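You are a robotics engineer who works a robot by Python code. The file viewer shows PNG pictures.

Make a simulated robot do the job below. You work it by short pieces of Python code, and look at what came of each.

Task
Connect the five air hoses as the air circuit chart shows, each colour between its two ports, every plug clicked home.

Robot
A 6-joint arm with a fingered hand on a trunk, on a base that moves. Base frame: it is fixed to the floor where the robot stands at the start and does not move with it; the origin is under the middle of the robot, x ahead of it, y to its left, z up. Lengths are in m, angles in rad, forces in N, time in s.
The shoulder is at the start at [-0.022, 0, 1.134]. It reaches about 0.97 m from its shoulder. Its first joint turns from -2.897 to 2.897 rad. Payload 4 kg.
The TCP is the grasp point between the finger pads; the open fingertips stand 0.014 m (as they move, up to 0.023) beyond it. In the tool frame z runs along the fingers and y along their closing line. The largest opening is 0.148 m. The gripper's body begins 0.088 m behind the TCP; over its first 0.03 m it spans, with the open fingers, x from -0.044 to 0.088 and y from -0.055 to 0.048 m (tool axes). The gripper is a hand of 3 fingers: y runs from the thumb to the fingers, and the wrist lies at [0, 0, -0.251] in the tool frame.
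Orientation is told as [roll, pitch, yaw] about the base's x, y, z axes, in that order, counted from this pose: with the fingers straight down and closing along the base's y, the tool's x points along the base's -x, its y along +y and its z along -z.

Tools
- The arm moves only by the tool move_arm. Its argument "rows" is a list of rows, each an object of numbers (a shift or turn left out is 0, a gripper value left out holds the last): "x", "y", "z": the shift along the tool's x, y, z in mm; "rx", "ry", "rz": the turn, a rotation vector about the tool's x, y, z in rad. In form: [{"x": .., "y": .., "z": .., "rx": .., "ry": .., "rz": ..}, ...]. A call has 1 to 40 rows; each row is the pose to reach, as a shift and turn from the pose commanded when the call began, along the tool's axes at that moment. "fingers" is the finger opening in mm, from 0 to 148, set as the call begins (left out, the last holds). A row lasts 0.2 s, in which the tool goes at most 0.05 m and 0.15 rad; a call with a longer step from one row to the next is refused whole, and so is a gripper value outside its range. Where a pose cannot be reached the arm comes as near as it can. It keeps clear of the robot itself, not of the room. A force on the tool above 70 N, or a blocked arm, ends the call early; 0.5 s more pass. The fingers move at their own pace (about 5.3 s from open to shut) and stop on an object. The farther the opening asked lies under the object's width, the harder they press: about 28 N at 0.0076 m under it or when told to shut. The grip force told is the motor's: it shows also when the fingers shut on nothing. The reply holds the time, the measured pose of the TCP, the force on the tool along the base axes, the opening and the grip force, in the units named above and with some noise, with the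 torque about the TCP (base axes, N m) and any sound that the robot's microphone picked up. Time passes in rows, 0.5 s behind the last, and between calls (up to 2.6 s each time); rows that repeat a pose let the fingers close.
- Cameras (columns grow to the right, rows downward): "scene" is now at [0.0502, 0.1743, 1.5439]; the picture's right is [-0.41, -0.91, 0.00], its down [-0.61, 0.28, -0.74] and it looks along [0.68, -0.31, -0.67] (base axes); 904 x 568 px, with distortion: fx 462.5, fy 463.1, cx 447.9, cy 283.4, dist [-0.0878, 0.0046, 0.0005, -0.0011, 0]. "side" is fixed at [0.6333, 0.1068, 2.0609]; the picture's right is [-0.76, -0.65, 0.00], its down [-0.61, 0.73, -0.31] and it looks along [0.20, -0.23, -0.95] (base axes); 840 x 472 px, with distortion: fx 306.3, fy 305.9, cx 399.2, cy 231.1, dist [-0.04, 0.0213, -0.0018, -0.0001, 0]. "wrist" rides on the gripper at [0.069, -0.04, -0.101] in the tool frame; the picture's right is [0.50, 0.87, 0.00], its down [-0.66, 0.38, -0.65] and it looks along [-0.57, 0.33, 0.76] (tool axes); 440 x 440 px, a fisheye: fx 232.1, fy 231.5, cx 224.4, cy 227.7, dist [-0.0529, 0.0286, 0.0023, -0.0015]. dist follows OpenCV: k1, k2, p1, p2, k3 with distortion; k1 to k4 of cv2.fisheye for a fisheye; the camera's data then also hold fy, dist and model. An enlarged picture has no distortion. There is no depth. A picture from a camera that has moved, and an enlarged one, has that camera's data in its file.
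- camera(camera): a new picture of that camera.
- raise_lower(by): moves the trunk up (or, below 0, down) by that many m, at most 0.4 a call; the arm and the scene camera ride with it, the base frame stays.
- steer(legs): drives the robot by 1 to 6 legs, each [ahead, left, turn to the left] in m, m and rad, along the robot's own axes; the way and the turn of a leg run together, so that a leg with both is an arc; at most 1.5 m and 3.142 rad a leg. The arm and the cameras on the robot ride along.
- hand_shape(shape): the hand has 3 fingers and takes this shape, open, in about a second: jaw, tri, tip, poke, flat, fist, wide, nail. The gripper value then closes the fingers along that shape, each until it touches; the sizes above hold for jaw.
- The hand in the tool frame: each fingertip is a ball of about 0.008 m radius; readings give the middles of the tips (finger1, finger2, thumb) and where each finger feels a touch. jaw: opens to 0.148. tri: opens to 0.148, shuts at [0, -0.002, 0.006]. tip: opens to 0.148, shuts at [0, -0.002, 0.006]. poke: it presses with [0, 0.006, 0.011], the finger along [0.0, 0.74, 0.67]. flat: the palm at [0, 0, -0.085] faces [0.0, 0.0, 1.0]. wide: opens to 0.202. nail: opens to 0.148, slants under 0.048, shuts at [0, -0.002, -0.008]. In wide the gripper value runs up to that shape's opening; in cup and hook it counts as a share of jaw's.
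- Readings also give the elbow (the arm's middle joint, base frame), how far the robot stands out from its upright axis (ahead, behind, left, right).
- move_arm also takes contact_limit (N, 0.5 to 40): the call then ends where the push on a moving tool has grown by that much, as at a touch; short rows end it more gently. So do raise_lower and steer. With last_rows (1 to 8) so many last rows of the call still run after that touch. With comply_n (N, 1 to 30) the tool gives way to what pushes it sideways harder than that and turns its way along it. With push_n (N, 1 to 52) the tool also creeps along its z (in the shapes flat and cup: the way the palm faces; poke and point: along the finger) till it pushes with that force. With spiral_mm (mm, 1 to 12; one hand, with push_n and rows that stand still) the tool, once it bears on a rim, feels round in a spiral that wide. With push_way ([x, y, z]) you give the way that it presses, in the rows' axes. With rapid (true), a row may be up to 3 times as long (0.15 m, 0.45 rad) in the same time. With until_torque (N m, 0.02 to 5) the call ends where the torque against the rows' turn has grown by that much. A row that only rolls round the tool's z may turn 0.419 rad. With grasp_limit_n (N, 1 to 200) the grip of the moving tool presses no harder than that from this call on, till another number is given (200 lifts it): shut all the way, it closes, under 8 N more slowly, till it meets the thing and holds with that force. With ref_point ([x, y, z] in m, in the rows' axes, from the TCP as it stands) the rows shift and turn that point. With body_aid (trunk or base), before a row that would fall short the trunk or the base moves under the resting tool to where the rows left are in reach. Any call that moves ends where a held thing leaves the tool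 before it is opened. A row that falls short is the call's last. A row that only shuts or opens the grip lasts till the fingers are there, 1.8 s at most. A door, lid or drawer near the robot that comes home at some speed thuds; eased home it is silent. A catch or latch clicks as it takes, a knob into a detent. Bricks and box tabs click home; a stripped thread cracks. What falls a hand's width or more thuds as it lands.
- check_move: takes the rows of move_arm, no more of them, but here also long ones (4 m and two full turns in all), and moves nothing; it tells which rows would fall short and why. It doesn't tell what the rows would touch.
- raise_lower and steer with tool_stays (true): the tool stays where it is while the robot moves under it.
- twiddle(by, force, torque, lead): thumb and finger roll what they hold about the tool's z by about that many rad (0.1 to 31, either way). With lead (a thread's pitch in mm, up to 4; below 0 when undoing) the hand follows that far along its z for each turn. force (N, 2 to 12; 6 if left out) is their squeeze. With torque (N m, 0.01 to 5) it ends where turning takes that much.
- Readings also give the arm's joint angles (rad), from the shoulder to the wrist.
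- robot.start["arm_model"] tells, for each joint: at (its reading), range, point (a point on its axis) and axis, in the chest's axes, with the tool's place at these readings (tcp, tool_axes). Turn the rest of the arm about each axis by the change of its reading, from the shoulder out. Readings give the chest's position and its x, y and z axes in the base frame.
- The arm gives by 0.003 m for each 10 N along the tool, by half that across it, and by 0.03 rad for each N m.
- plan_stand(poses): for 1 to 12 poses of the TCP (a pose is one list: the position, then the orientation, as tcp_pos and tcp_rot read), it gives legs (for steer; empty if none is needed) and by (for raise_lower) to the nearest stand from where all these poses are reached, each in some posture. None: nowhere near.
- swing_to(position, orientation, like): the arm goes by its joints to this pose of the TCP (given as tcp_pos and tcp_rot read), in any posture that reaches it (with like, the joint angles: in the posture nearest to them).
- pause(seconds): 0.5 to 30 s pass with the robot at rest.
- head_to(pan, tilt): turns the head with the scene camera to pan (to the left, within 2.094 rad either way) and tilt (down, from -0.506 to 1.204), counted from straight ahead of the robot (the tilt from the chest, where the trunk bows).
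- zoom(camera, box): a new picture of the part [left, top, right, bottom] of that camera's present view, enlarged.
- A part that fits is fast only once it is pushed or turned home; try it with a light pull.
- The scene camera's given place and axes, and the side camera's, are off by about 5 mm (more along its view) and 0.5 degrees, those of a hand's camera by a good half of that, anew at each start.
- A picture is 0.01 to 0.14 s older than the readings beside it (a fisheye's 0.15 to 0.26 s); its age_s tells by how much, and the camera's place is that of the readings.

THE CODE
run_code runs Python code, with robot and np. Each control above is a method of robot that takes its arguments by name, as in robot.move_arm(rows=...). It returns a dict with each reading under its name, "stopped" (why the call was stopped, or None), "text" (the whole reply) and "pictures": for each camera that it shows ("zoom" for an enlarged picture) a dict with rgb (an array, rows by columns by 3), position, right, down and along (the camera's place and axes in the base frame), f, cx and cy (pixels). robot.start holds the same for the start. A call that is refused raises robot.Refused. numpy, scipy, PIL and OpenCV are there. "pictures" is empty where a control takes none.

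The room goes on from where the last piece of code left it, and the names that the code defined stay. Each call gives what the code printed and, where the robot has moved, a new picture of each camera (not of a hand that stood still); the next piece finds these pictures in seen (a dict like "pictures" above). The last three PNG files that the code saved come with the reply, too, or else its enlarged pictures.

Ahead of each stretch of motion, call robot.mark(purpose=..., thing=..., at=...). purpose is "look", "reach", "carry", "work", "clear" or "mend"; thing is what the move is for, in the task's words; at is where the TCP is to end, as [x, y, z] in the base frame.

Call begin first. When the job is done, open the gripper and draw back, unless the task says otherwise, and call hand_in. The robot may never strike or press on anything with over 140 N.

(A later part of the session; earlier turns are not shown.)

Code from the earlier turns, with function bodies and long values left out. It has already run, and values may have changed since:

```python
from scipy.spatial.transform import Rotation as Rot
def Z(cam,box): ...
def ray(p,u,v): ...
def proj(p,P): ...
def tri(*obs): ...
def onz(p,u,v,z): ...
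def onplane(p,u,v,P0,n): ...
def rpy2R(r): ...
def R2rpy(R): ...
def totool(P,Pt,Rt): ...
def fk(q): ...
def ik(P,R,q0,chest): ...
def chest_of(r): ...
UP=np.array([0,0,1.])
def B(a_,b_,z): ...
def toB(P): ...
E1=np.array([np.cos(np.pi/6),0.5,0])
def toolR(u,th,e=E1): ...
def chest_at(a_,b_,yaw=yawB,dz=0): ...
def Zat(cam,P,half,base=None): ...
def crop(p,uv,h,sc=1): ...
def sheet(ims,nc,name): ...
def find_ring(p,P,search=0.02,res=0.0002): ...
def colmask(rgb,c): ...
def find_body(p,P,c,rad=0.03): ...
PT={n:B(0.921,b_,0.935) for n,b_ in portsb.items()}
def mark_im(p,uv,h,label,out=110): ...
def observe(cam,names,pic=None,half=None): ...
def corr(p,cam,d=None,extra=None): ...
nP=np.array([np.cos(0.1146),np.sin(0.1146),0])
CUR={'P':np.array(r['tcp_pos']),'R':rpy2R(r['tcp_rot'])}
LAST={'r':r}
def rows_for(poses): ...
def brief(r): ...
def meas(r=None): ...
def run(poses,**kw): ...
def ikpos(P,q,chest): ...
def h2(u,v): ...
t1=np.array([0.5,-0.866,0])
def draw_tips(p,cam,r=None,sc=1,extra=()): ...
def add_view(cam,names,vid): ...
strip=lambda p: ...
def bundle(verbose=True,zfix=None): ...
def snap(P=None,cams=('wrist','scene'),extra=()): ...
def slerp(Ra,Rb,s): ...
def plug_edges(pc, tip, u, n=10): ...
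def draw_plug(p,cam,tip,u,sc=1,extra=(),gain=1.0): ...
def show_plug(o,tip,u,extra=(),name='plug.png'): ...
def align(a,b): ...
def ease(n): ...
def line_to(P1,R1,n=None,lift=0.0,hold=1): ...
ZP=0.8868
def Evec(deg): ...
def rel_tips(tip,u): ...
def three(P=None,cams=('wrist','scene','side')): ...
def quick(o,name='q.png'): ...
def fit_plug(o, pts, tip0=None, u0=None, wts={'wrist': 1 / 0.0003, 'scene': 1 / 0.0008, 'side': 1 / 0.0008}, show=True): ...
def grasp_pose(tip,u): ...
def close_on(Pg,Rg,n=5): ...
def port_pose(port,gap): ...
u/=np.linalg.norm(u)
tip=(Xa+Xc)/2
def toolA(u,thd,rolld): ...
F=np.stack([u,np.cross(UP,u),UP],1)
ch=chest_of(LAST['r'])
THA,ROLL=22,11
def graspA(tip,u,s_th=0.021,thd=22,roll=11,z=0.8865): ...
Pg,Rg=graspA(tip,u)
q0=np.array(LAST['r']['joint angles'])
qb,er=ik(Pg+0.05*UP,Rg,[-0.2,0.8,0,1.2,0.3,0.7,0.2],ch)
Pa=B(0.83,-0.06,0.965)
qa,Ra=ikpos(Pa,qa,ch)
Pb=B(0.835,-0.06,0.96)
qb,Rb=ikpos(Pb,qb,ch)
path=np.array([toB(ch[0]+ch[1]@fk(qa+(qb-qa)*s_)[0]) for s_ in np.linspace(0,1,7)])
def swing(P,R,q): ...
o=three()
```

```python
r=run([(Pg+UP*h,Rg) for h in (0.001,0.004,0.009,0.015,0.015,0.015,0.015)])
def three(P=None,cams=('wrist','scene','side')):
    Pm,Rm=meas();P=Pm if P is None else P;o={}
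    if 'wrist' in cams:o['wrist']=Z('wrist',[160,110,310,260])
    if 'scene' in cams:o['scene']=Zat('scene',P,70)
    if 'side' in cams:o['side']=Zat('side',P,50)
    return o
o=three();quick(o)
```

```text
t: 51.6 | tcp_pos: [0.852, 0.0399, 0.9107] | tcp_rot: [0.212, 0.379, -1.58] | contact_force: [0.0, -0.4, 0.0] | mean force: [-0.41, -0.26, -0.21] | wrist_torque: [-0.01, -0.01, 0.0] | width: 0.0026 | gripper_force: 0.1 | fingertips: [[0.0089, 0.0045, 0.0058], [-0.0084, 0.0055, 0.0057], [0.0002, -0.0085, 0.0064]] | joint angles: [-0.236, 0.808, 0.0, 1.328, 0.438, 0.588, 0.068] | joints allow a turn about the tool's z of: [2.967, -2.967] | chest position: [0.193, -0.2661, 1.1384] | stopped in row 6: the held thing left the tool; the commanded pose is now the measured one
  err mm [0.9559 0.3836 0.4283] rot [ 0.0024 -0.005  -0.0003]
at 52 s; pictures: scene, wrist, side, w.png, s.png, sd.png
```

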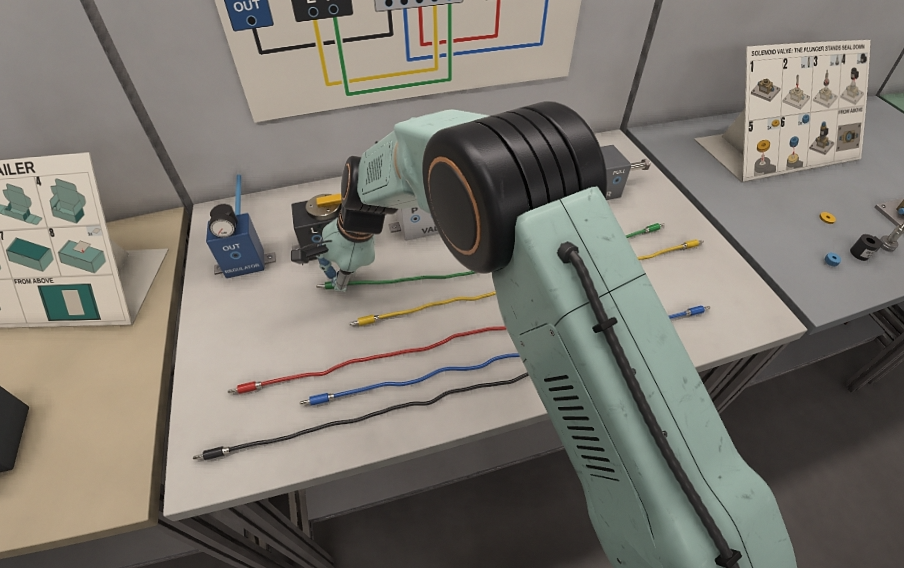

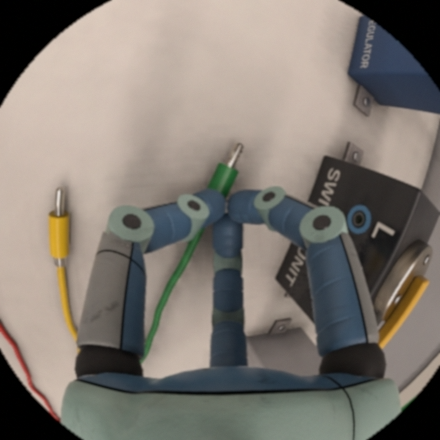

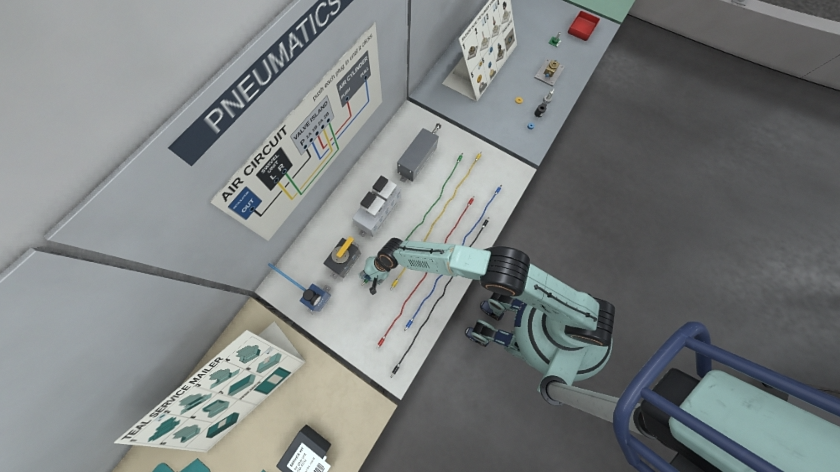

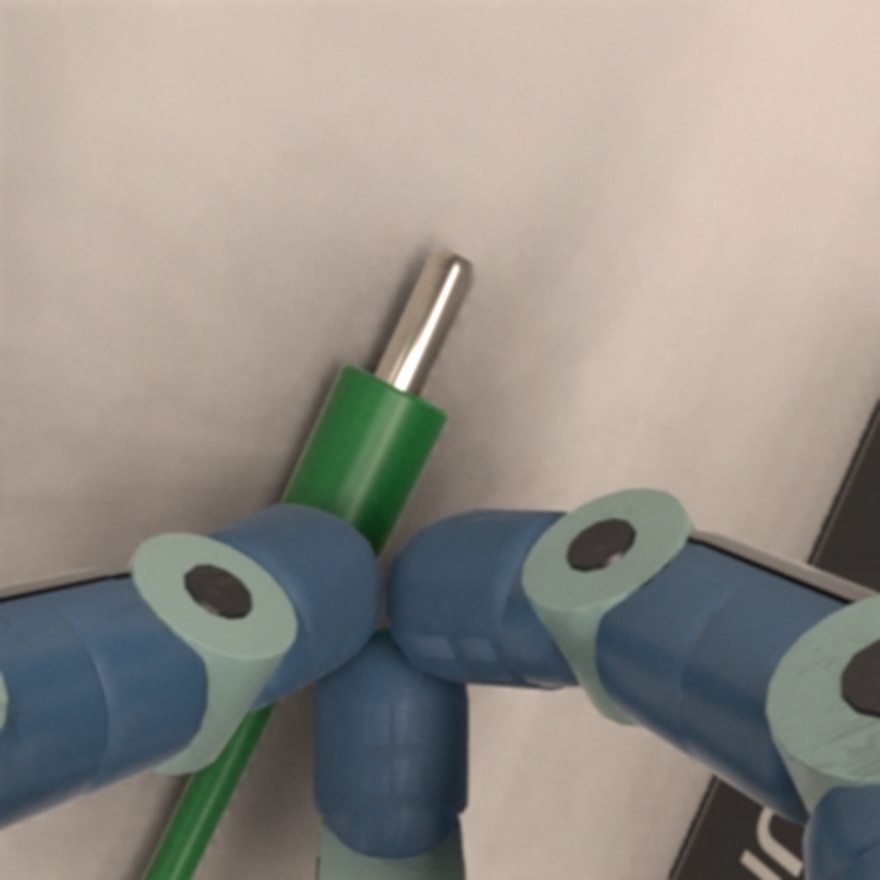

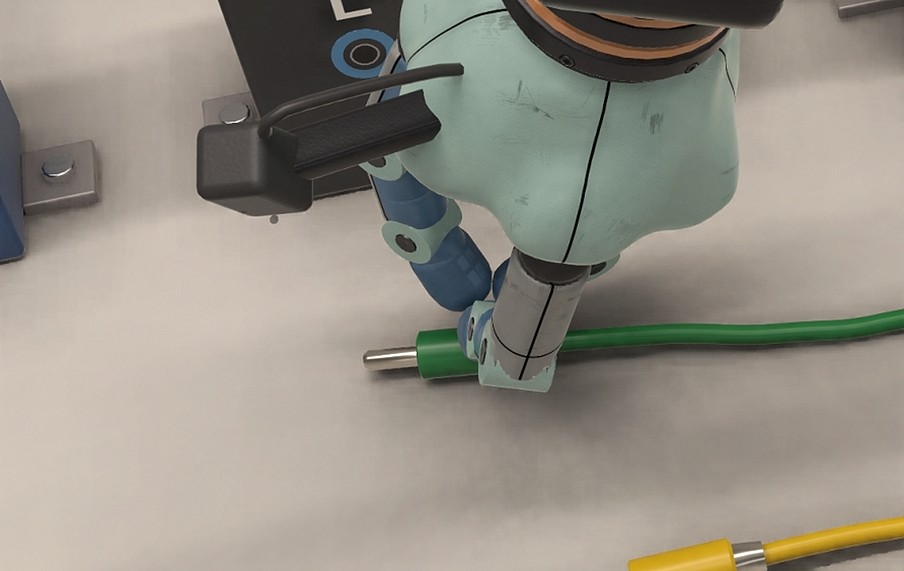

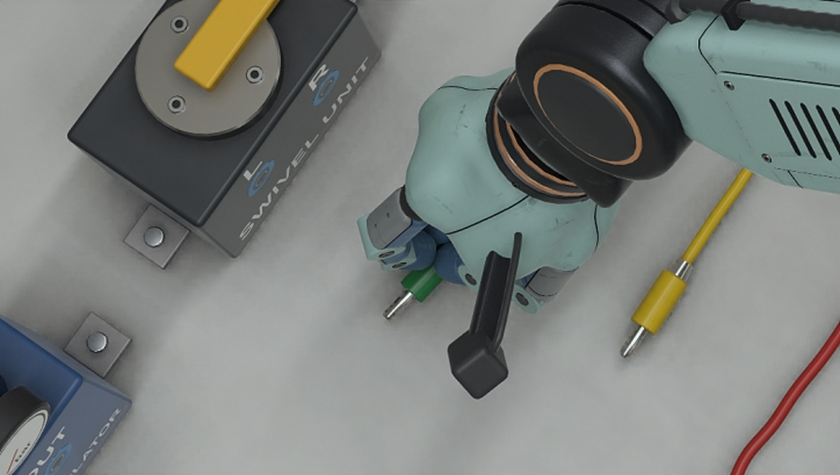

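```python
sc_,dc=corr(o['scene'],'scene'),corr(o['side'],'side')
Xa=onz(sc_,364,361,ZP);Xb=onz(sc_,600,339,ZP);Xc=onz(dc,386,317,ZP);Xd=onz(dc,428,277,ZP)
u=(Xa-Xb)/np.linalg.norm(Xa-Xb);tip=(Xa+Xc)/2;print(toB(Xa),toB(Xc),toB(u),toB((Xc-Xd)/np.linalg.norm(Xc-Xd)))
Rg=toolR(u,np.radians(33),Evec(30))
P1=B(0.81,-0.06,0.975)
ch=chest_of(LAST['r']);print(ik(P1,Rg,LAST['r']['joint angles'],ch))
print([toB(P1+Rg@np.array(t)) for t in robot.start['fingertips']])
robot.mark(purpose='mend',thing='green hose',at=P1.tolist())
r=run(line_to(P1,Rg,hold=0),fingers=60)
r=robot.hand_shape(shape='nail');LAST['r']=r;brief(r)
P2=tip-0.036*u+0.04*UP
r=run(line_to(P2,Rg,n=12,hold=3),fingers=24,grasp_limit_n=200)
o=snap(cams=('wrist','scene','side'))
```

```text
[ 0.8555 -0.0198  0.8868] [ 0.8558 -0.0199  0.8868] [0.1689 0.9856 0.    ] [0.2165 0.9763 0.    ]
(array([-0.1551,  0.7116,  0.    ,  1.3679,  0.7093,  0.8754, -0.6488]), np.float64(1.1512933168796119e-05))
[array([0.8221, 0.0108, 1.0143]), array([ 0.8747, -0.1021,  0.9477]), array([ 0.7351, -0.0788,  0.9475])]
t: 53.1 | tcp_pos: [0.8103, 0.0359, 0.9753] | tcp_rot: [0.314, 0.49, -1.021] | contact_force: [0.0, 0.3, -0.8] | wrist_torque: [0.01, 0.01, -0.01] | width: 0.0596 | gripper_force: 0.2 | fingertips: [[0.0335, 0.0191, 0.0056], [-0.0336, 0.0194, 0.0054], [0.0003, -0.0381, 0.0058]] | joint angles: [-0.155, 0.709, 0.0, 1.37, 0.709, 0.874, -0.648] | joints allow a turn about the tool's z of: [3.665, -2.269] | chest position: [0.1929, -0.2661, 1.1384]
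  err mm [-1.1685 -0.5522  0.3   ] rot [-0.001  -0.0006 -0.0025]
t: 54.0 | tcp_pos: [0.8103, 0.0359, 0.9753] | tcp_rot: [0.31, 0.493, -1.022] | contact_force: [0.3, -0.1, -0.5] | wrist_torque: [-0.02, -0.03, -0.03] | width: 0.1401 | gripper_force: 0.1 | fingertips: [[0.0706, 0.0407, 0.0064], [-0.0701, 0.0406, 0.0055], [0.0008, -0.0823, 0.0067]] | joint angles: [-0.155, 0.71, 0.0, 1.368, 0.707, 0.876, -0.644] | chest position: [0.193, -0.2661, 1.1384]
t: 57.2 | tcp_pos: [0.8492, 0.0446, 0.9261] | tcp_rot: [0.31, 0.493, -1.022] | contact_force: [-0.5, -0.3, 0.5] | mean force: [-0.13, 0.07, -0.15] | wrist_torque: [0.01, 0.0, 0.0] | width: 0.0236 | gripper_force: 0.1 | fingertips: [[0.0164, 0.0094, -0.0076], [-0.0168, 0.0102, -0.0088], [0.0008, -0.0193, -0.0082]] | joint angles: [-0.15, 0.89, 0.0, 1.159, 0.693, 0.901, -0.623] | joints allow a turn about the tool's z of: [3.491, -2.269] | chest position: [0.193, -0.2661, 1.1384]
  err mm [-1.0481 -1.2165 -0.7   ] rot [-0.0003  0.0039 -0.0016]
tips [array([ 0.8505, -0.045 ,  0.9428]), array([ 0.8633, -0.072 ,  0.9283]), array([ 0.8296, -0.0654,  0.9282])]
at 57 s; pictures: scene, wrist, side, w.png, s.png, sd.png
```

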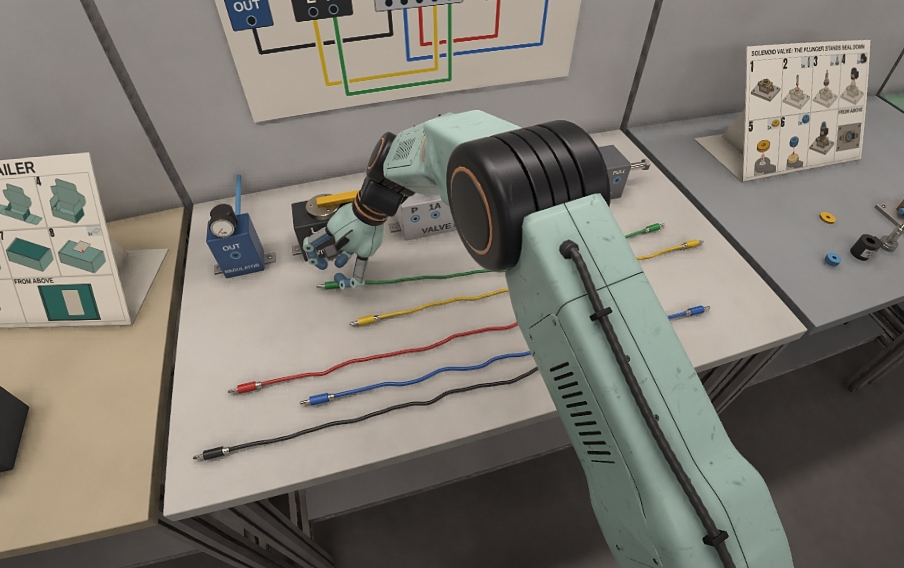

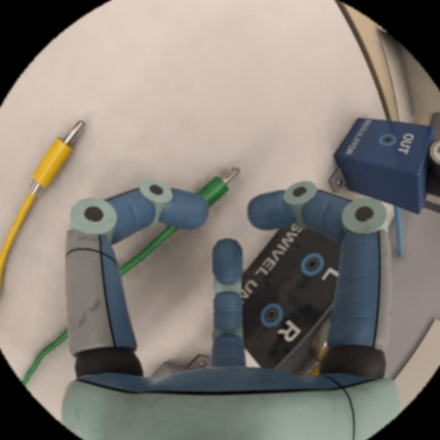

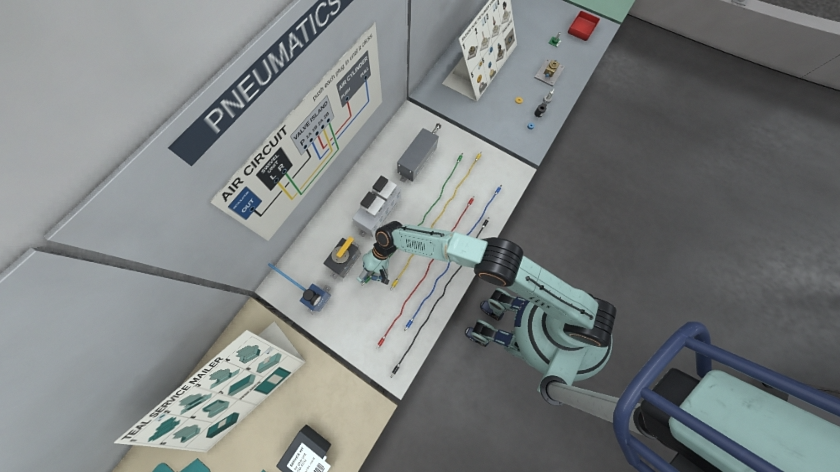

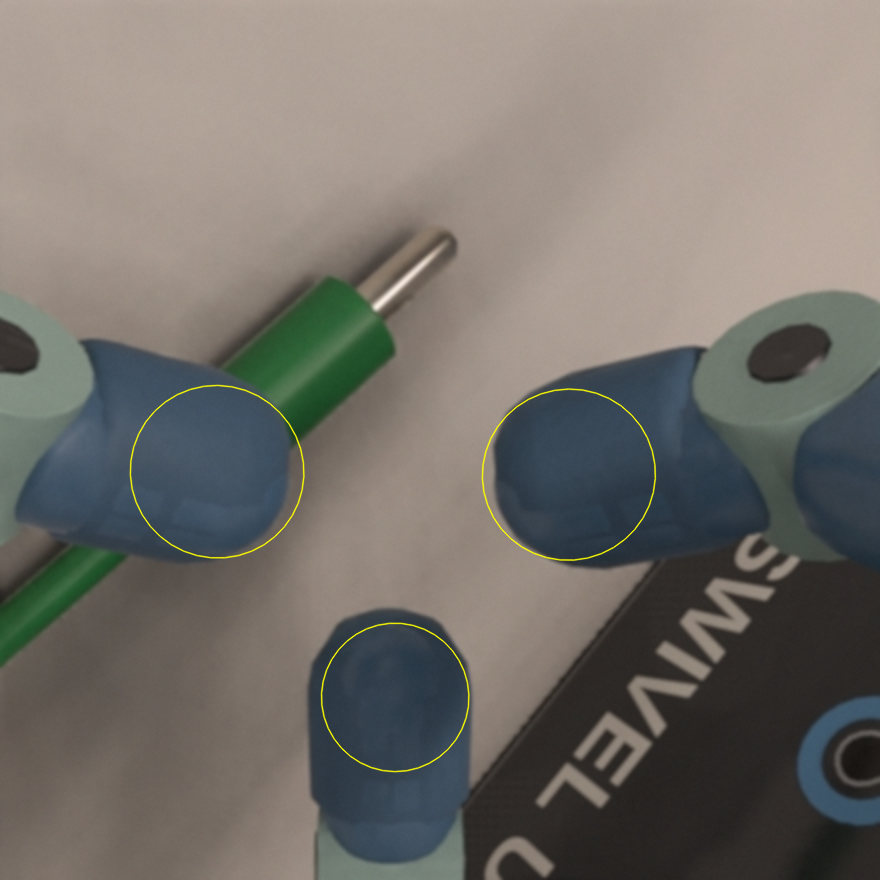

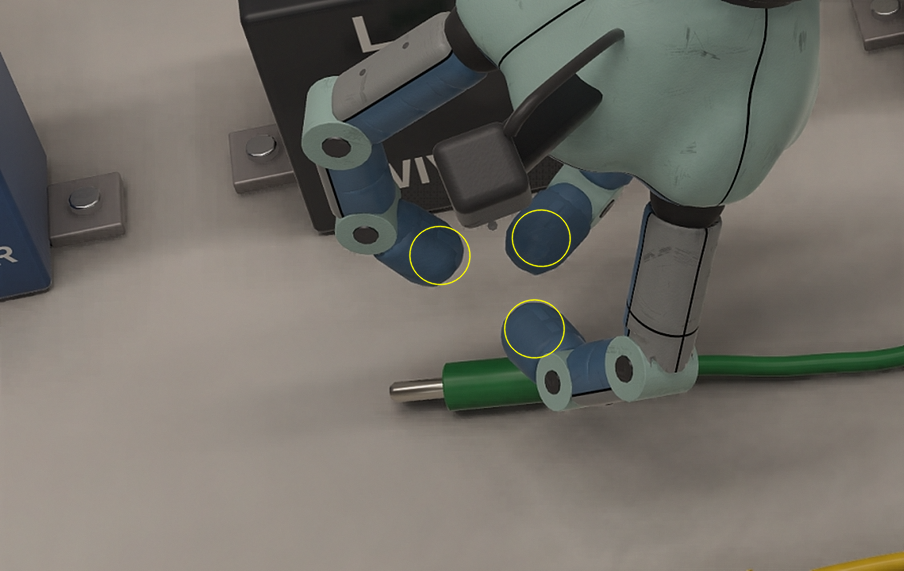

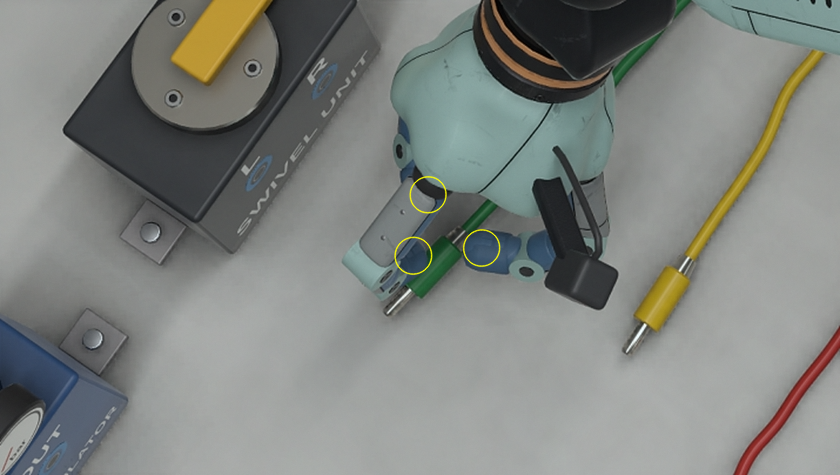

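```python
Pm,Rm=meas();Wf=corr(seen['wrist'],'wrist');wc,sc_,dc=corr(o['wrist'],'wrist'),corr(o['scene'],'scene'),corr(o['side'],'side')
def fing(X,rad):
    X=totool(X,Pm,Rm)*1000;return np.round([X@rad,X@np.cross([0,0,1],rad),X[2]],1)
for nm,rad,obs in [('f1 dist',E1,[(wc,*h2(790,352)),(sc_,366,235)]),('f1 mid',E1,[(Wf,365,214),(sc_,336,148),(dc,386,278)]),('th dist',np.array([0,-1.,0]),[(Wf,156,190),(sc_,553,382),(dc,526,270)]),('th mid',np.array([0,-1.,0]),[(Wf,94,214),(sc_,624,369)])]:
    X,e_=tri(*obs);print(nm,fing(X,rad),e_)
    for ob in obs:
        t=np.cross([0,0,1],rad)*(-1 if nm[0]=='f' else 1)
        print('    ',fing(onplane(*ob,Pm+Rm@t*0.0105,Rm@t),rad))
Wj=Wf
print('jaw25',[fing(onplane(Wj,*uv,Pm+Rm@t1*0.0105,Rm@t1),E1) for uv in [(289,187),(340,217)]])
print('jaw lim',[fing(onplane(Wj,*uv,Pm+Rm@t1*0.0105,Rm@t1),E1) for uv in [(259,201),(311,227)]])
print('jaw 12',[fing(onplane(Wj,*uv,Pm+Rm@t1*0.0105,Rm@t1),E1) for uv in [(278,195),(330,221)]])
```

```text
f1 dist [ 40.9  -5.8 -12.2] [0.0001, 0.0001]
     [ 40.6 -10.5 -18.6]
     [ 42.4 -10.5 -17.1]
f1 mid [ 59.9  -8.  -42. ] [0.0008, 0.0001, 0.0009]
     [ 58.4 -10.5 -45.3]
     [ 60.5 -10.5 -44.4]
     [ 66.  -10.5 -49.8]
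th dist [ 40.8   8.  -13.5] [0.0008, 0.0004, 0.0005]
     [ 41.4  10.5 -18. ]
     [ 42.2  10.5 -16. ]
     [ 39.8  10.5 -16.4]
th mid [ 58.4   9.5 -43.4] [0.0005, 0.0005]
     [ 58.   10.5 -45. ]
     [ 59.   10.5 -43.9]
jaw25 [array([ 37. , -10.5, -12.1]), array([ 49.8, -10.5, -41.7])]
jaw lim [array([ 21.9, -10.5, -12.5]), array([ 38.8, -10.5, -40.6])]
jaw 12 [array([ 31. , -10.5, -14.3]), array([ 45.9, -10.5, -41.5])]
at 57 s; pictures: none, as the robot has not moved
```

```python
u=B(0.19,0.982,0);u/=np.linalg.norm(u)
def graspN(tip,u,thd=42,s=0.022,dz=-0.002,e=30):
    Rg=toolR(u,np.radians(thd),Evec(e))
    P=tip-(0.016+s)*u-Rg@(-0.0083*E1+np.array([0,0,-0.0053]))
    P[2]=0.8798+0.008+dz-(Rg@(-0.0205*E1+np.array([0,0,-0.013])))[2]
    return P,Rg
Pg,Rg=graspN(tip,u)
print(ik(Pg,Rg,LAST['r']['joint angles'],ch))
robot.mark(purpose='mend',thing='green hose',at=Pg.tolist())
r=run(line_to(Pg+0.022*UP,Rg,n=3,hold=0)+[(Pg+h*UP,Rg) for h in (0.014,0.008,0.004,0.001,0,0)])
rel_tips(tip,u)
o=three();show_plug(o,tip,u)
```

```text
(array([-0.1167,  0.9616,  0.    ,  1.2097,  0.9698,  0.8634, -0.8824]), np.float64(3.105944727810596e-06))
t: 59.1 | tcp_pos: [0.8488, 0.054, 0.892] | tcp_rot: [0.422, 0.617, -0.985] | contact_force: [-1.1, -0.5, 3.7] | wrist_torque: [-0.05, 0.15, -0.02] | width: 0.0236 | gripper_force: 0.0 | fingertips: [[0.0164, 0.0094, -0.0076], [-0.0168, 0.0102, -0.0088], [0.0008, -0.0193, -0.0082]] | touch: [-, -, [-0.0048, -0.0445, -0.0075]] | joint angles: [-0.117, 0.956, 0.0, 1.213, 0.965, 0.862, -0.876] | joints allow a turn about the tool's z of: [3.84, -2.094] | chest position: [0.1926, -0.2662, 1.1384]
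  err mm [-1.035   0.452   2.1437] rot [-0.0014  0.0001 -0.002 ]
f1 [-19.1   1.1  23.5] None
f2 [-41.  -16.1   5.4] None
th [-40.1  18.2   5.3] [-52.6  37.3  -6.9]
at 59 s; pictures: scene, wrist, side, plug.png
```

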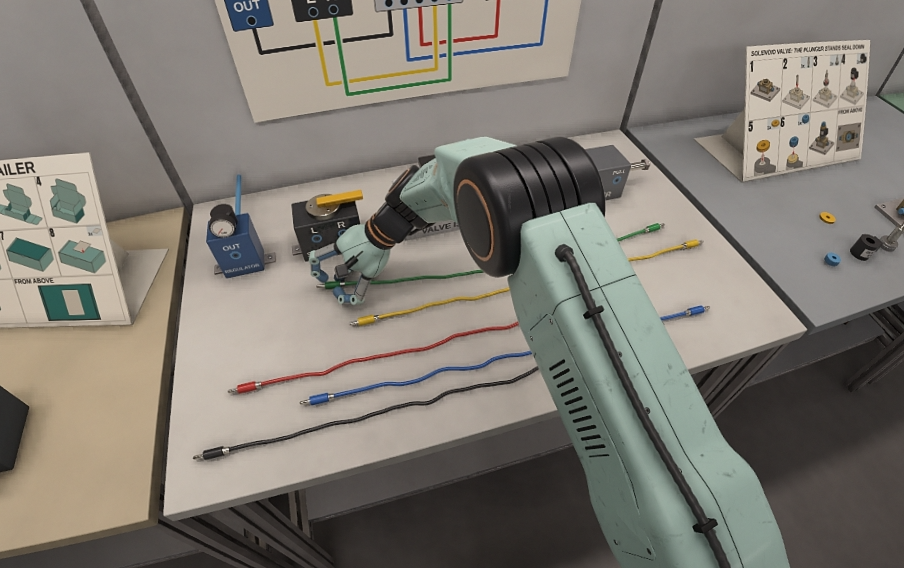

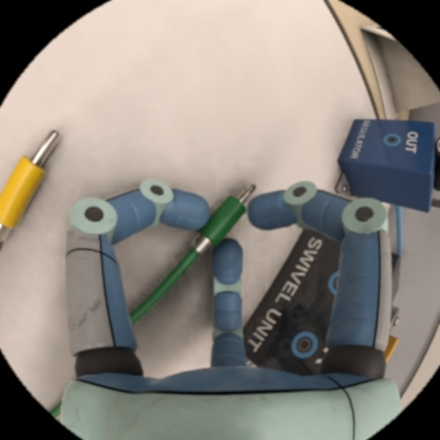

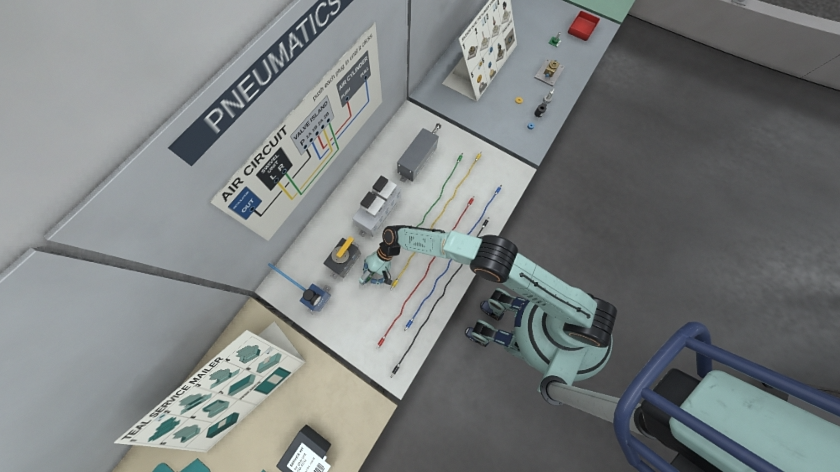

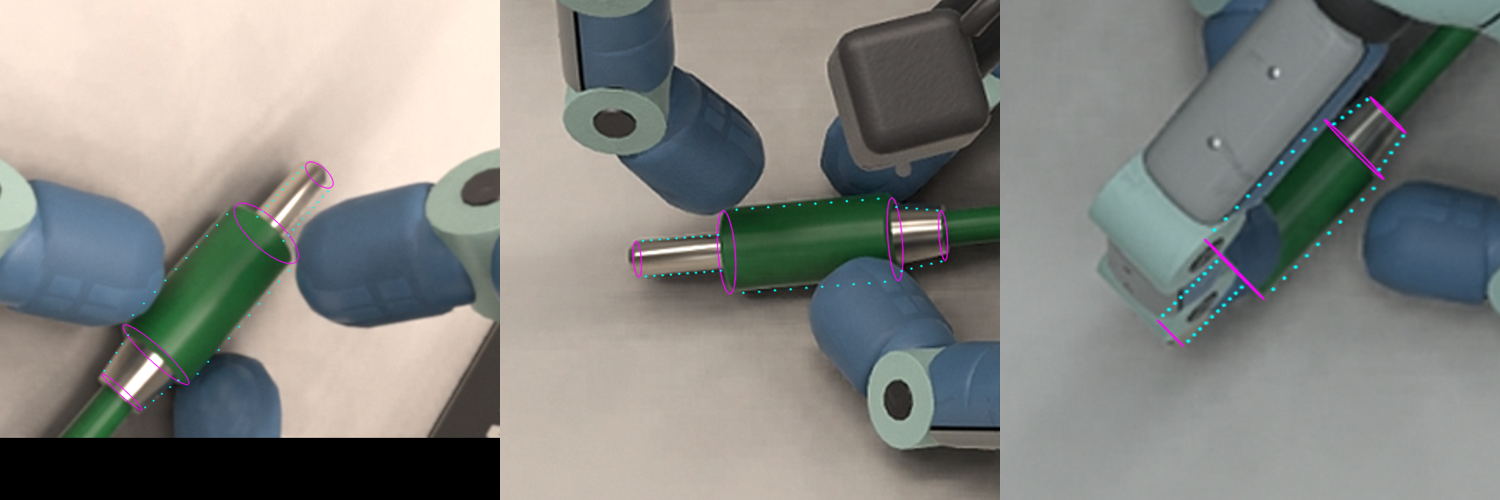

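```python
r=run([(Pg-UP*h,Rg) for h in (0.002,0.003,0.0035,0.0035,0.0035,0.0035,0.0035,0.0035)],fingers=0,grasp_limit_n=7)
rel_tips(tip,u)
o=three();show_plug(o,tip,u)
```

```text
t: 60.8 | tcp_pos: [0.849, 0.0526, 0.8888] | tcp_rot: [0.42, 0.615, -0.985] | contact_force: [-0.2, -0.1, 7.8] | mean force: [-0.83, 0.03, 8.12] | wrist_torque: [-0.11, 0.17, -0.07] | width: 0.0116 | gripper_force: 7.0 | fingertips: [[0.0067, 0.0039, -0.01], [-0.0115, 0.0088, -0.0081], [0.0, -0.0151, -0.0098]] | touch: [[0.0019, 0.0023, -0.0028], [-0.0095, 0.0023, -0.0009], [-0.0056, -0.0106, -0.0016]] | joint angles: [-0.119, 0.958, 0.0, 1.213, 0.967, 0.859, -0.878] | joints allow a turn about the tool's z of: [3.84, -2.094] | chest position: [0.1923, -0.2664, 1.1383]
  err mm [-1.0027 -0.9619  2.4437] rot [-0.0039  0.0003 -0.0008]
f1 [-30.3   0.8  14.6] [-29.2  -0.2   6. ]
f2 [-39.  -12.6   4.3] [-35.3  -5.9  -2. ]
th [-41.6  13.9   4.3] [-38.1   7.2  -3.6]
at 61 s; pictures: scene, wrist, side, plug.png
```

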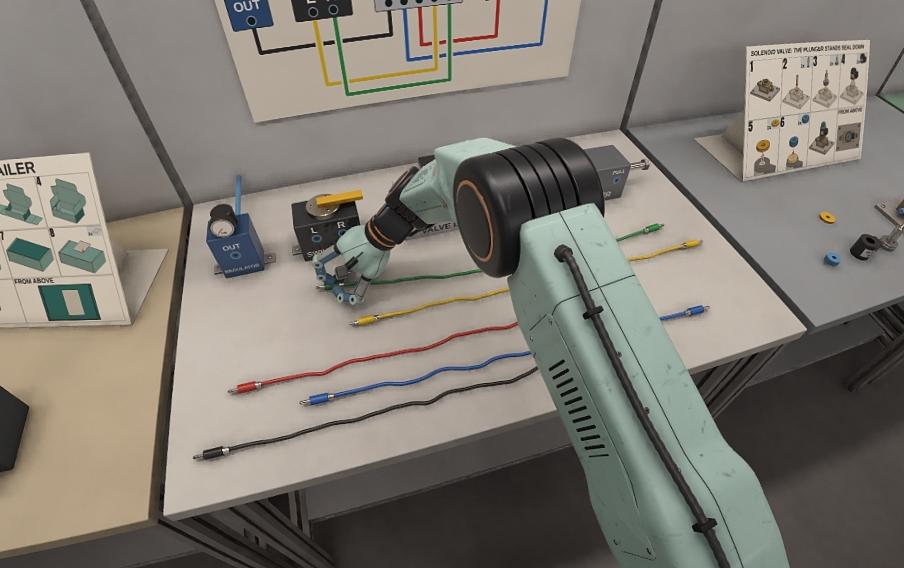

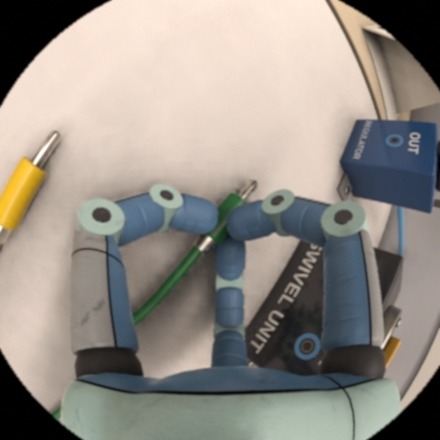

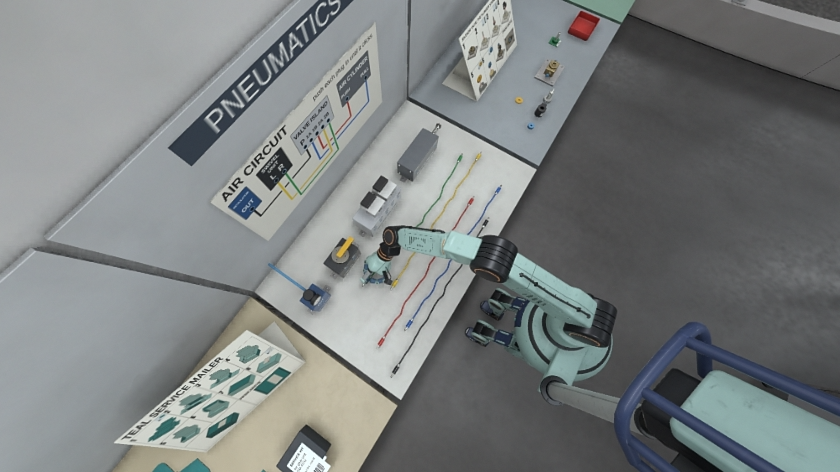

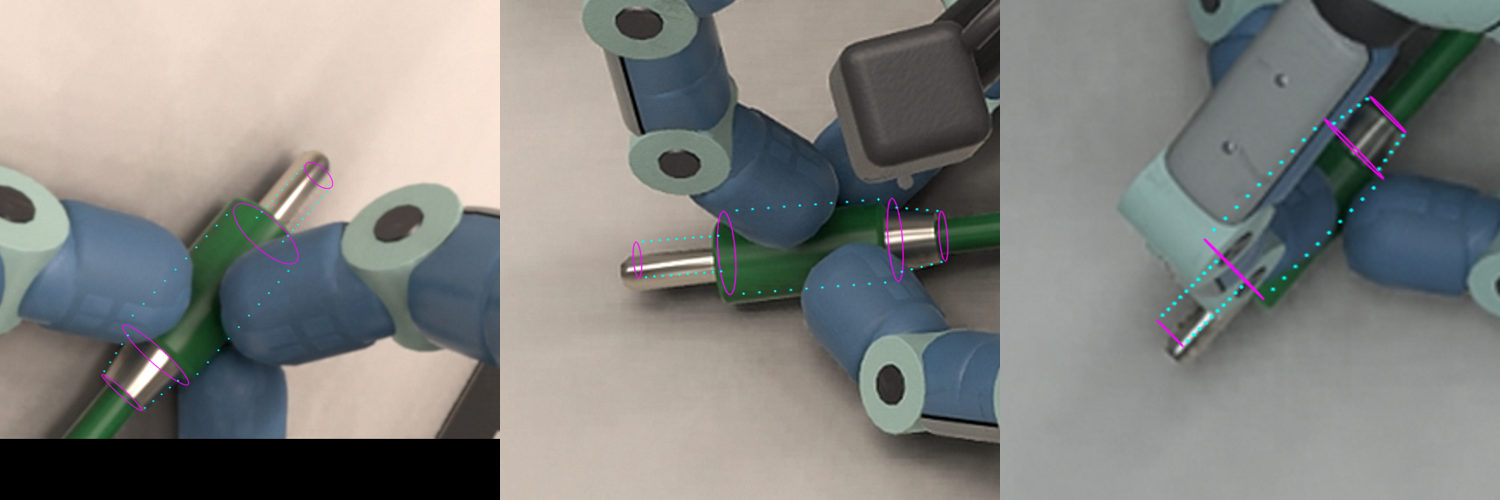

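```python
robot.mark(purpose='carry',thing='green hose',at=(Pg+0.012*UP).tolist())
r=run([(Pg+UP*h,Rg) for h in (-0.001,0.002,0.007,0.012,0.012,0.012)])
Pm,Rm=meas()
def three(P=None,cams=('wrist','scene','side')):
    Pm,Rm=meas();P=Pm if P is None else P;o={}
    if 'wrist' in cams:o['wrist']=Z('wrist',[160,130,310,280])
    if 'scene' in cams:o['scene']=Zat('scene',P,70)
    if 'side' in cams:o['side']=Zat('side',P,50)
    return o
o=three();quick(o)
```

```text
t: 62.1 | tcp_pos: [0.849, 0.0536, 0.9015] | tcp_rot: [0.427, 0.615, -0.983] | contact_force: [-0.2, 0.3, 0.6] | mean force: [0.08, 0.39, -0.46] | wrist_torque: [-0.01, -0.02, -0.01] | width: 0.0111 | gripper_force: 4.8 | fingertips: [[0.0071, 0.0046, -0.0091], [-0.0117, 0.0082, -0.008], [0.0, -0.0152, -0.0078]] | touch: [[0.0022, 0.0012, -0.0024], [-0.0101, 0.0022, -0.001], [-0.0053, -0.0096, -0.0021]] | joint angles: [-0.119, 0.935, 0.0, 1.223, 0.962, 0.866, -0.869] | joints allow a turn about the tool's z of: [3.84, -2.094] | chest position: [0.193, -0.2661, 1.1384]
  err mm [-0.8839  0.031  -0.3563] rot [-0.0008 -0.0044 -0.0029]
at 62 s; pictures: scene, wrist, side, w.png, s.png, sd.png
```

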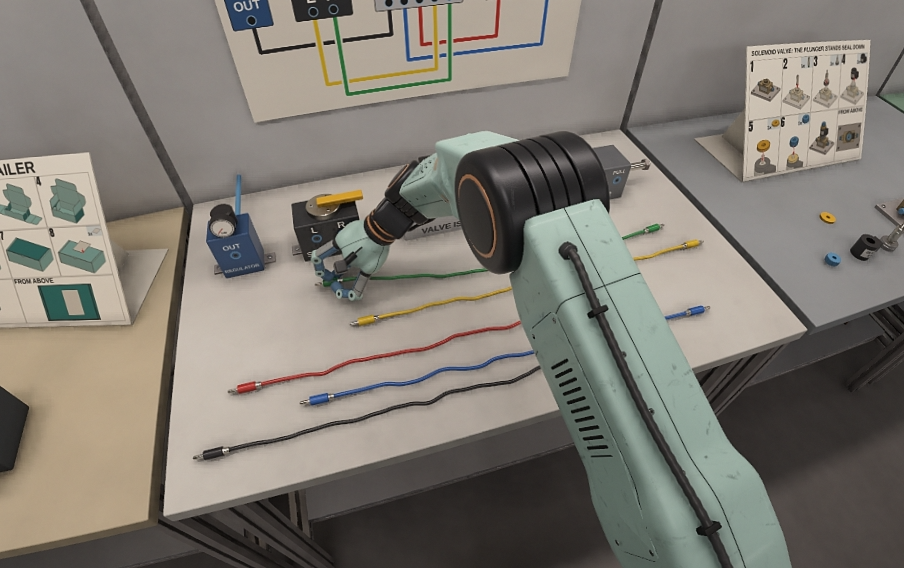

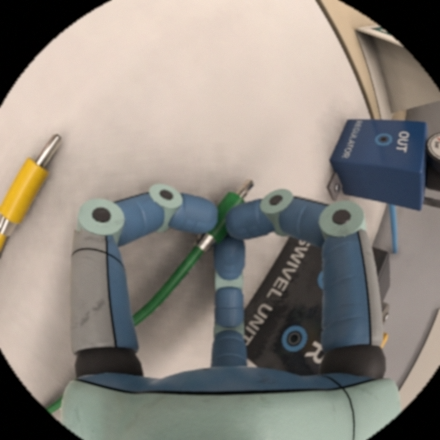

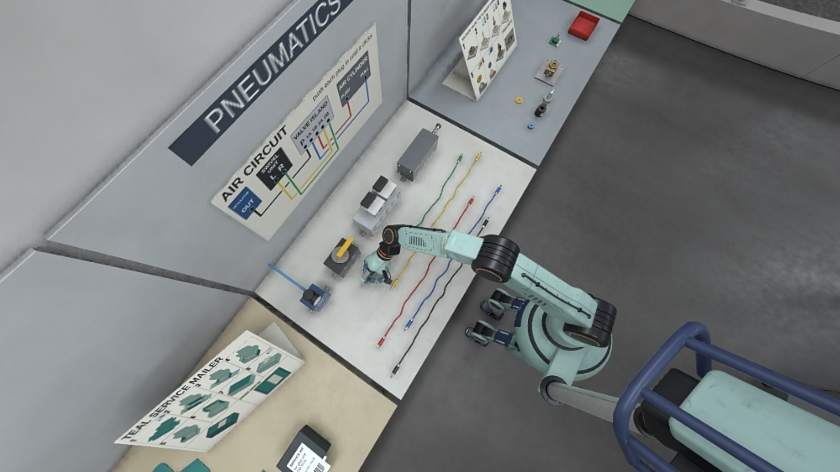

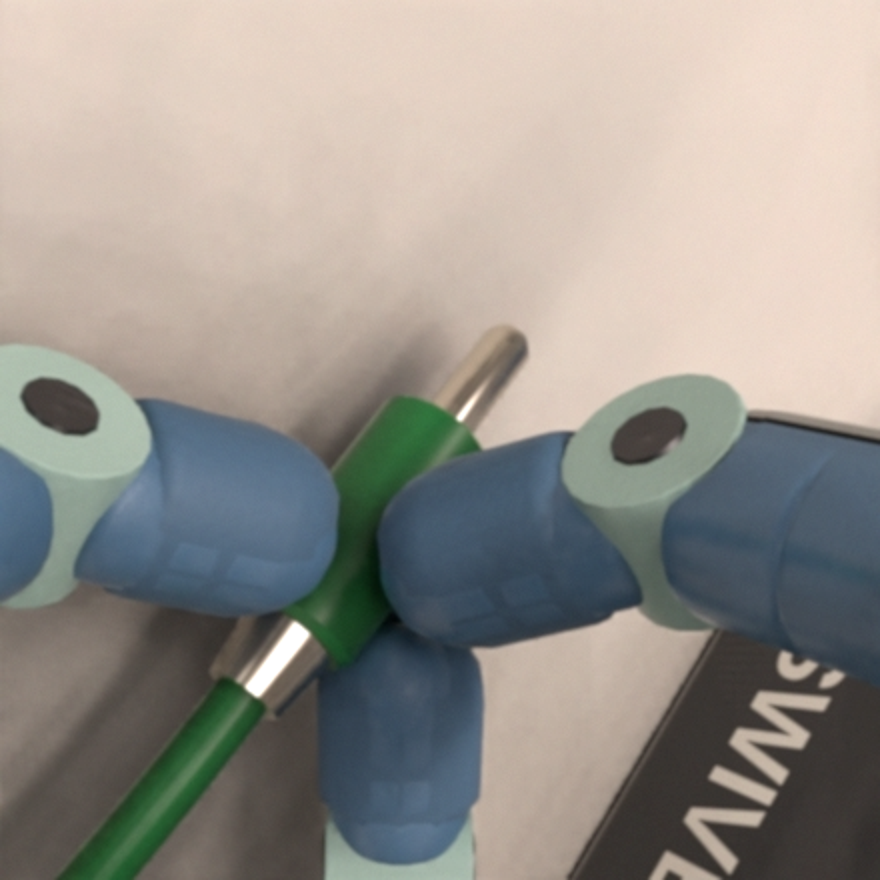

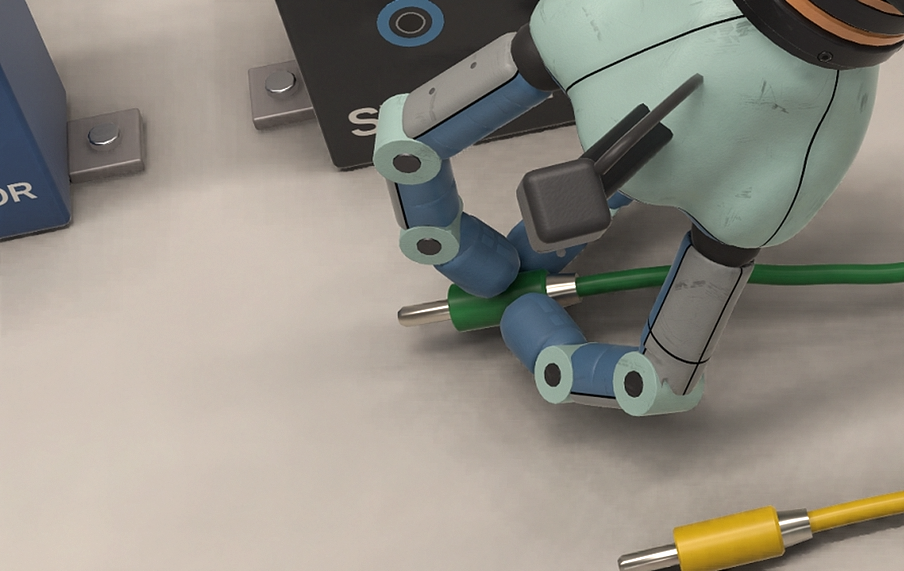

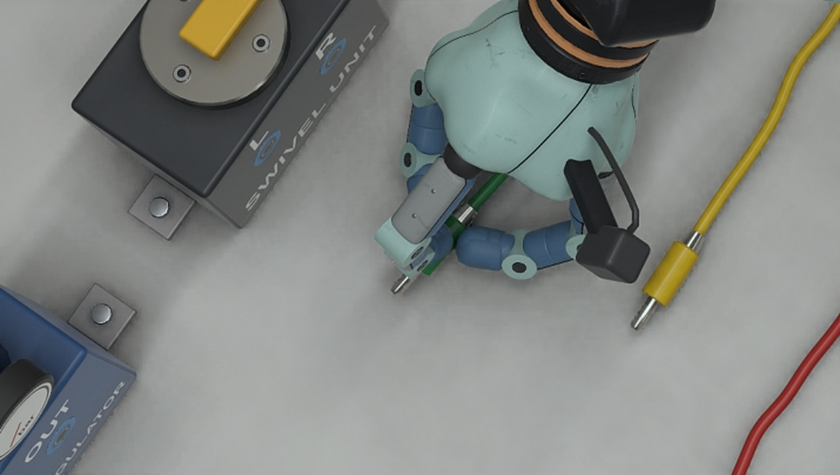

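```python
HOLD={'tip':np.array([0.02,0.01,0.025]),'u':np.array([0.6,0.33,0.72])};HOLD['u']/=np.linalg.norm(HOLD['u'])
t_,u_=fit_plug(o,{'wrist':{0:(511,335),52:(244,694)},'scene':{0:(398,317),52:(577,287)},'side':{0:(394,291),52:(472,208)}},show=False)
P0=CUR['P']
r=run([(P0,Rg)]*5,grasp_limit_n=13)
o=three();show_plug(o,t_,u_);rel_tips(t_,u_)
```

```text
tip [ 0.8533 -0.0196  0.8942] u [ 0.1671  0.9779 -0.1261] cost 6.7 offs [ 0.2 -0.2  1.2  0.   0.8 -0.8] | tool [14.7515  6.6955 24.2673] [0.5781 0.3047 0.7569]
f1 [-30.3  -1.2  16. ] [-29.1  -0.8   7.1]
f2 [-39.3 -13.5   4.3] [-34.9  -7.7  -1.5]
th [-39.5  12.6   3. ] [-36.5   5.   -2.1]
t: 63.4 | tcp_pos: [0.849, 0.0535, 0.9014] | tcp_rot: [0.427, 0.615, -0.983] | contact_force: [0.4, -1.1, -0.2] | mean force: [-0.22, -0.04, -0.02] | wrist_torque: [0.02, 0.02, 0.0] | width: 0.0109 | gripper_force: 8.9 | fingertips: [[0.0071, 0.0046, -0.0091], [-0.0117, 0.0082, -0.008], [0.0, -0.0152, -0.0078]] | touch: [[0.0018, 0.002, -0.0025], [-0.0108, 0.0021, -0.0007], [-0.0051, -0.0103, -0.0021]] | joint angles: [-0.117, 0.937, 0.0, 1.222, 0.962, 0.866, -0.869] | joints allow a turn about the tool's z of: [3.84, -2.094] | chest position: [0.193, -0.2661, 1.1384]
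  err mm [-0.8958 -0.0682 -0.4563] rot [-0.0008 -0.0044 -0.0029]
f1 [-30.4  -1.2  15.9] [-29.3  -1.7   7.1]
f2 [-39.3 -13.5   4.2] [-35.2  -7.9  -2.3]
th [-39.6  12.6   2.9] [-36.7   5.7  -2.3]
at 64 s; pictures: scene, wrist, side, plug.png
```

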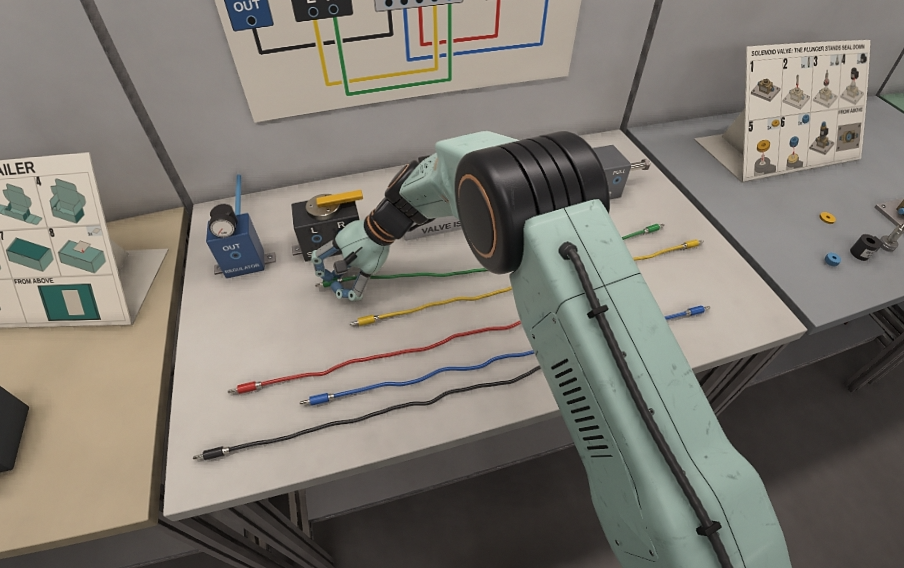

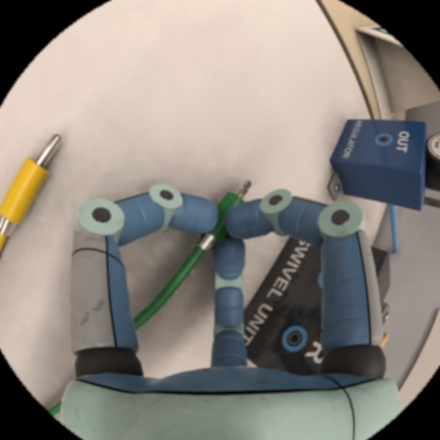

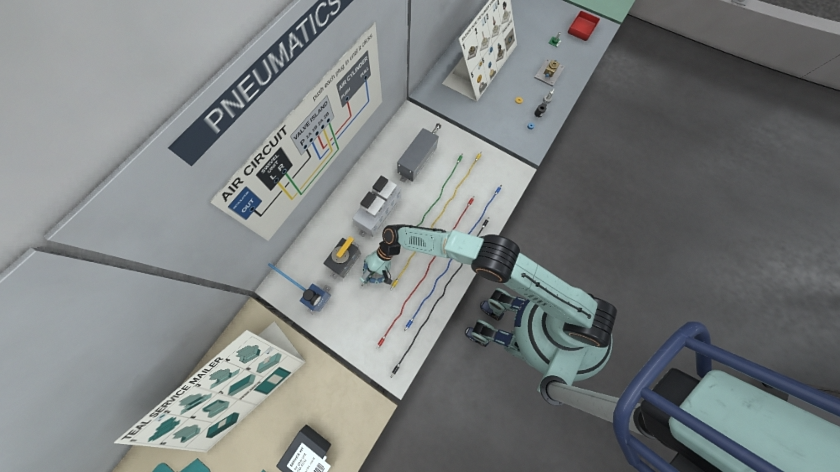

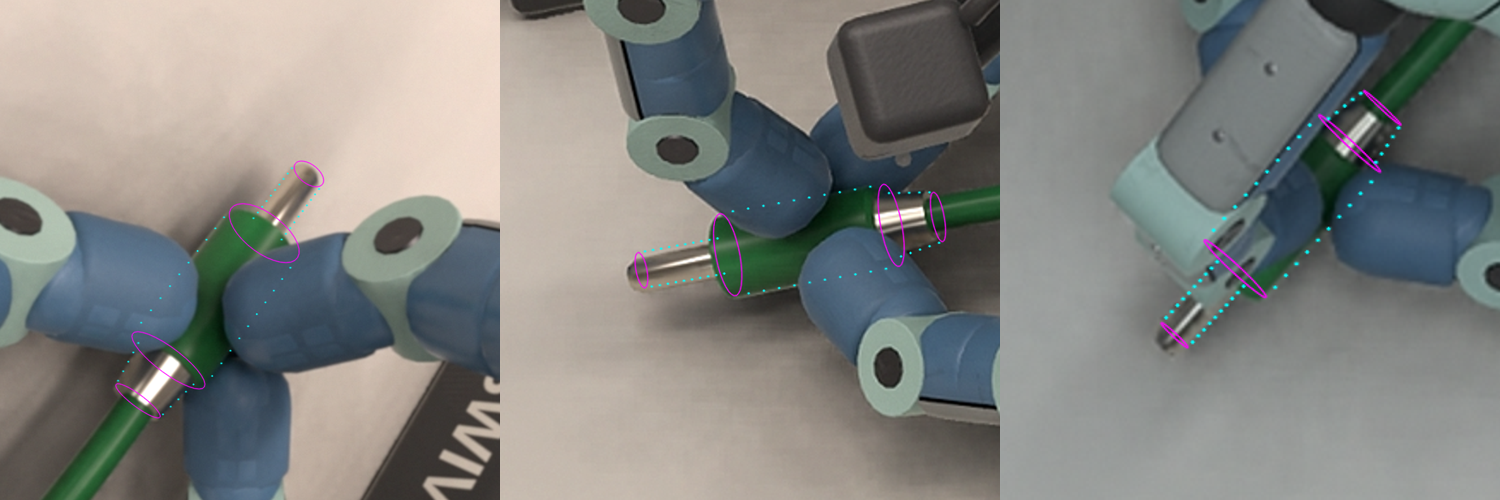

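```python
Pm,Rm=meas()
HOLD={'tip':totool(t_,Pm,Rm),'u':Rm.T@u_};HOLD0=dict(HOLD)
def port_pose(port,gap):
    R=toolR(nP,np.radians(50));R=align(R@HOLD['u'],nP)@R
    return PT[port]-gap*nP-R@HOLD['tip'],R
P1,R1=port_pose('R',0.014)
ch=chest_of(LAST['r']);q0=np.array(LAST['r']['joint angles']);q0,_=ik(CUR['P'],CUR['R'],q0,ch)
q1,er=ik(P1,R1,[-0.38,0.76,0,1.64,0.82,-0.47,0.46],ch);print(q0,q1,er)
def joint_path(P1,q1,n,zf=lambda s:s,lift=0):
    ch=chest_of(LAST['r']);q0,_=ik(CUR['P'],CUR['R'],LAST['r']['joint angles'],ch);q=q0.copy();out=[];P0=CUR['P']
    for s_ in ease(n):
        qq=q0+(q1-q0)*s_;qq[[0,1,3]]=q[[0,1,3]]
        P=P0+(P1-P0)*s_;P[2]=P0[2]+(P1[2]-P0[2])*zf(s_)+lift*np.sin(np.pi*s_);q,R=ikpos(P,qq,ch);out.append((P,R))
    return out
poses=joint_path(P1,q1,18,zf=lambda s:1-(1-s)**2)
print([round(float(np.degrees(np.arccos(-p[1][2,2])))) for p in poses])
print(robot.check_move(rows=rows_for(poses))['text'])
```

```text
[-0.1169  0.94    0.      1.2154  0.9588  0.8723 -0.8651] [-0.3794  0.7386  0.      1.6327  1.1154 -0.3759  0.2006] 1.040475182545846e-06
[41, 41, 40, 39, 38, 38, 37, 37, 38, 39, 40, 41, 42, 44, 45, 47, 48, 49]
every row is in reach
fingertips at the last pose, as now bent (base frame): [[0.89, 0.017, 0.95], [0.883, 0.003, 0.938], [0.88, 0.029, 0.937]]
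at 64 s; pictures: scene, wrist, side
```

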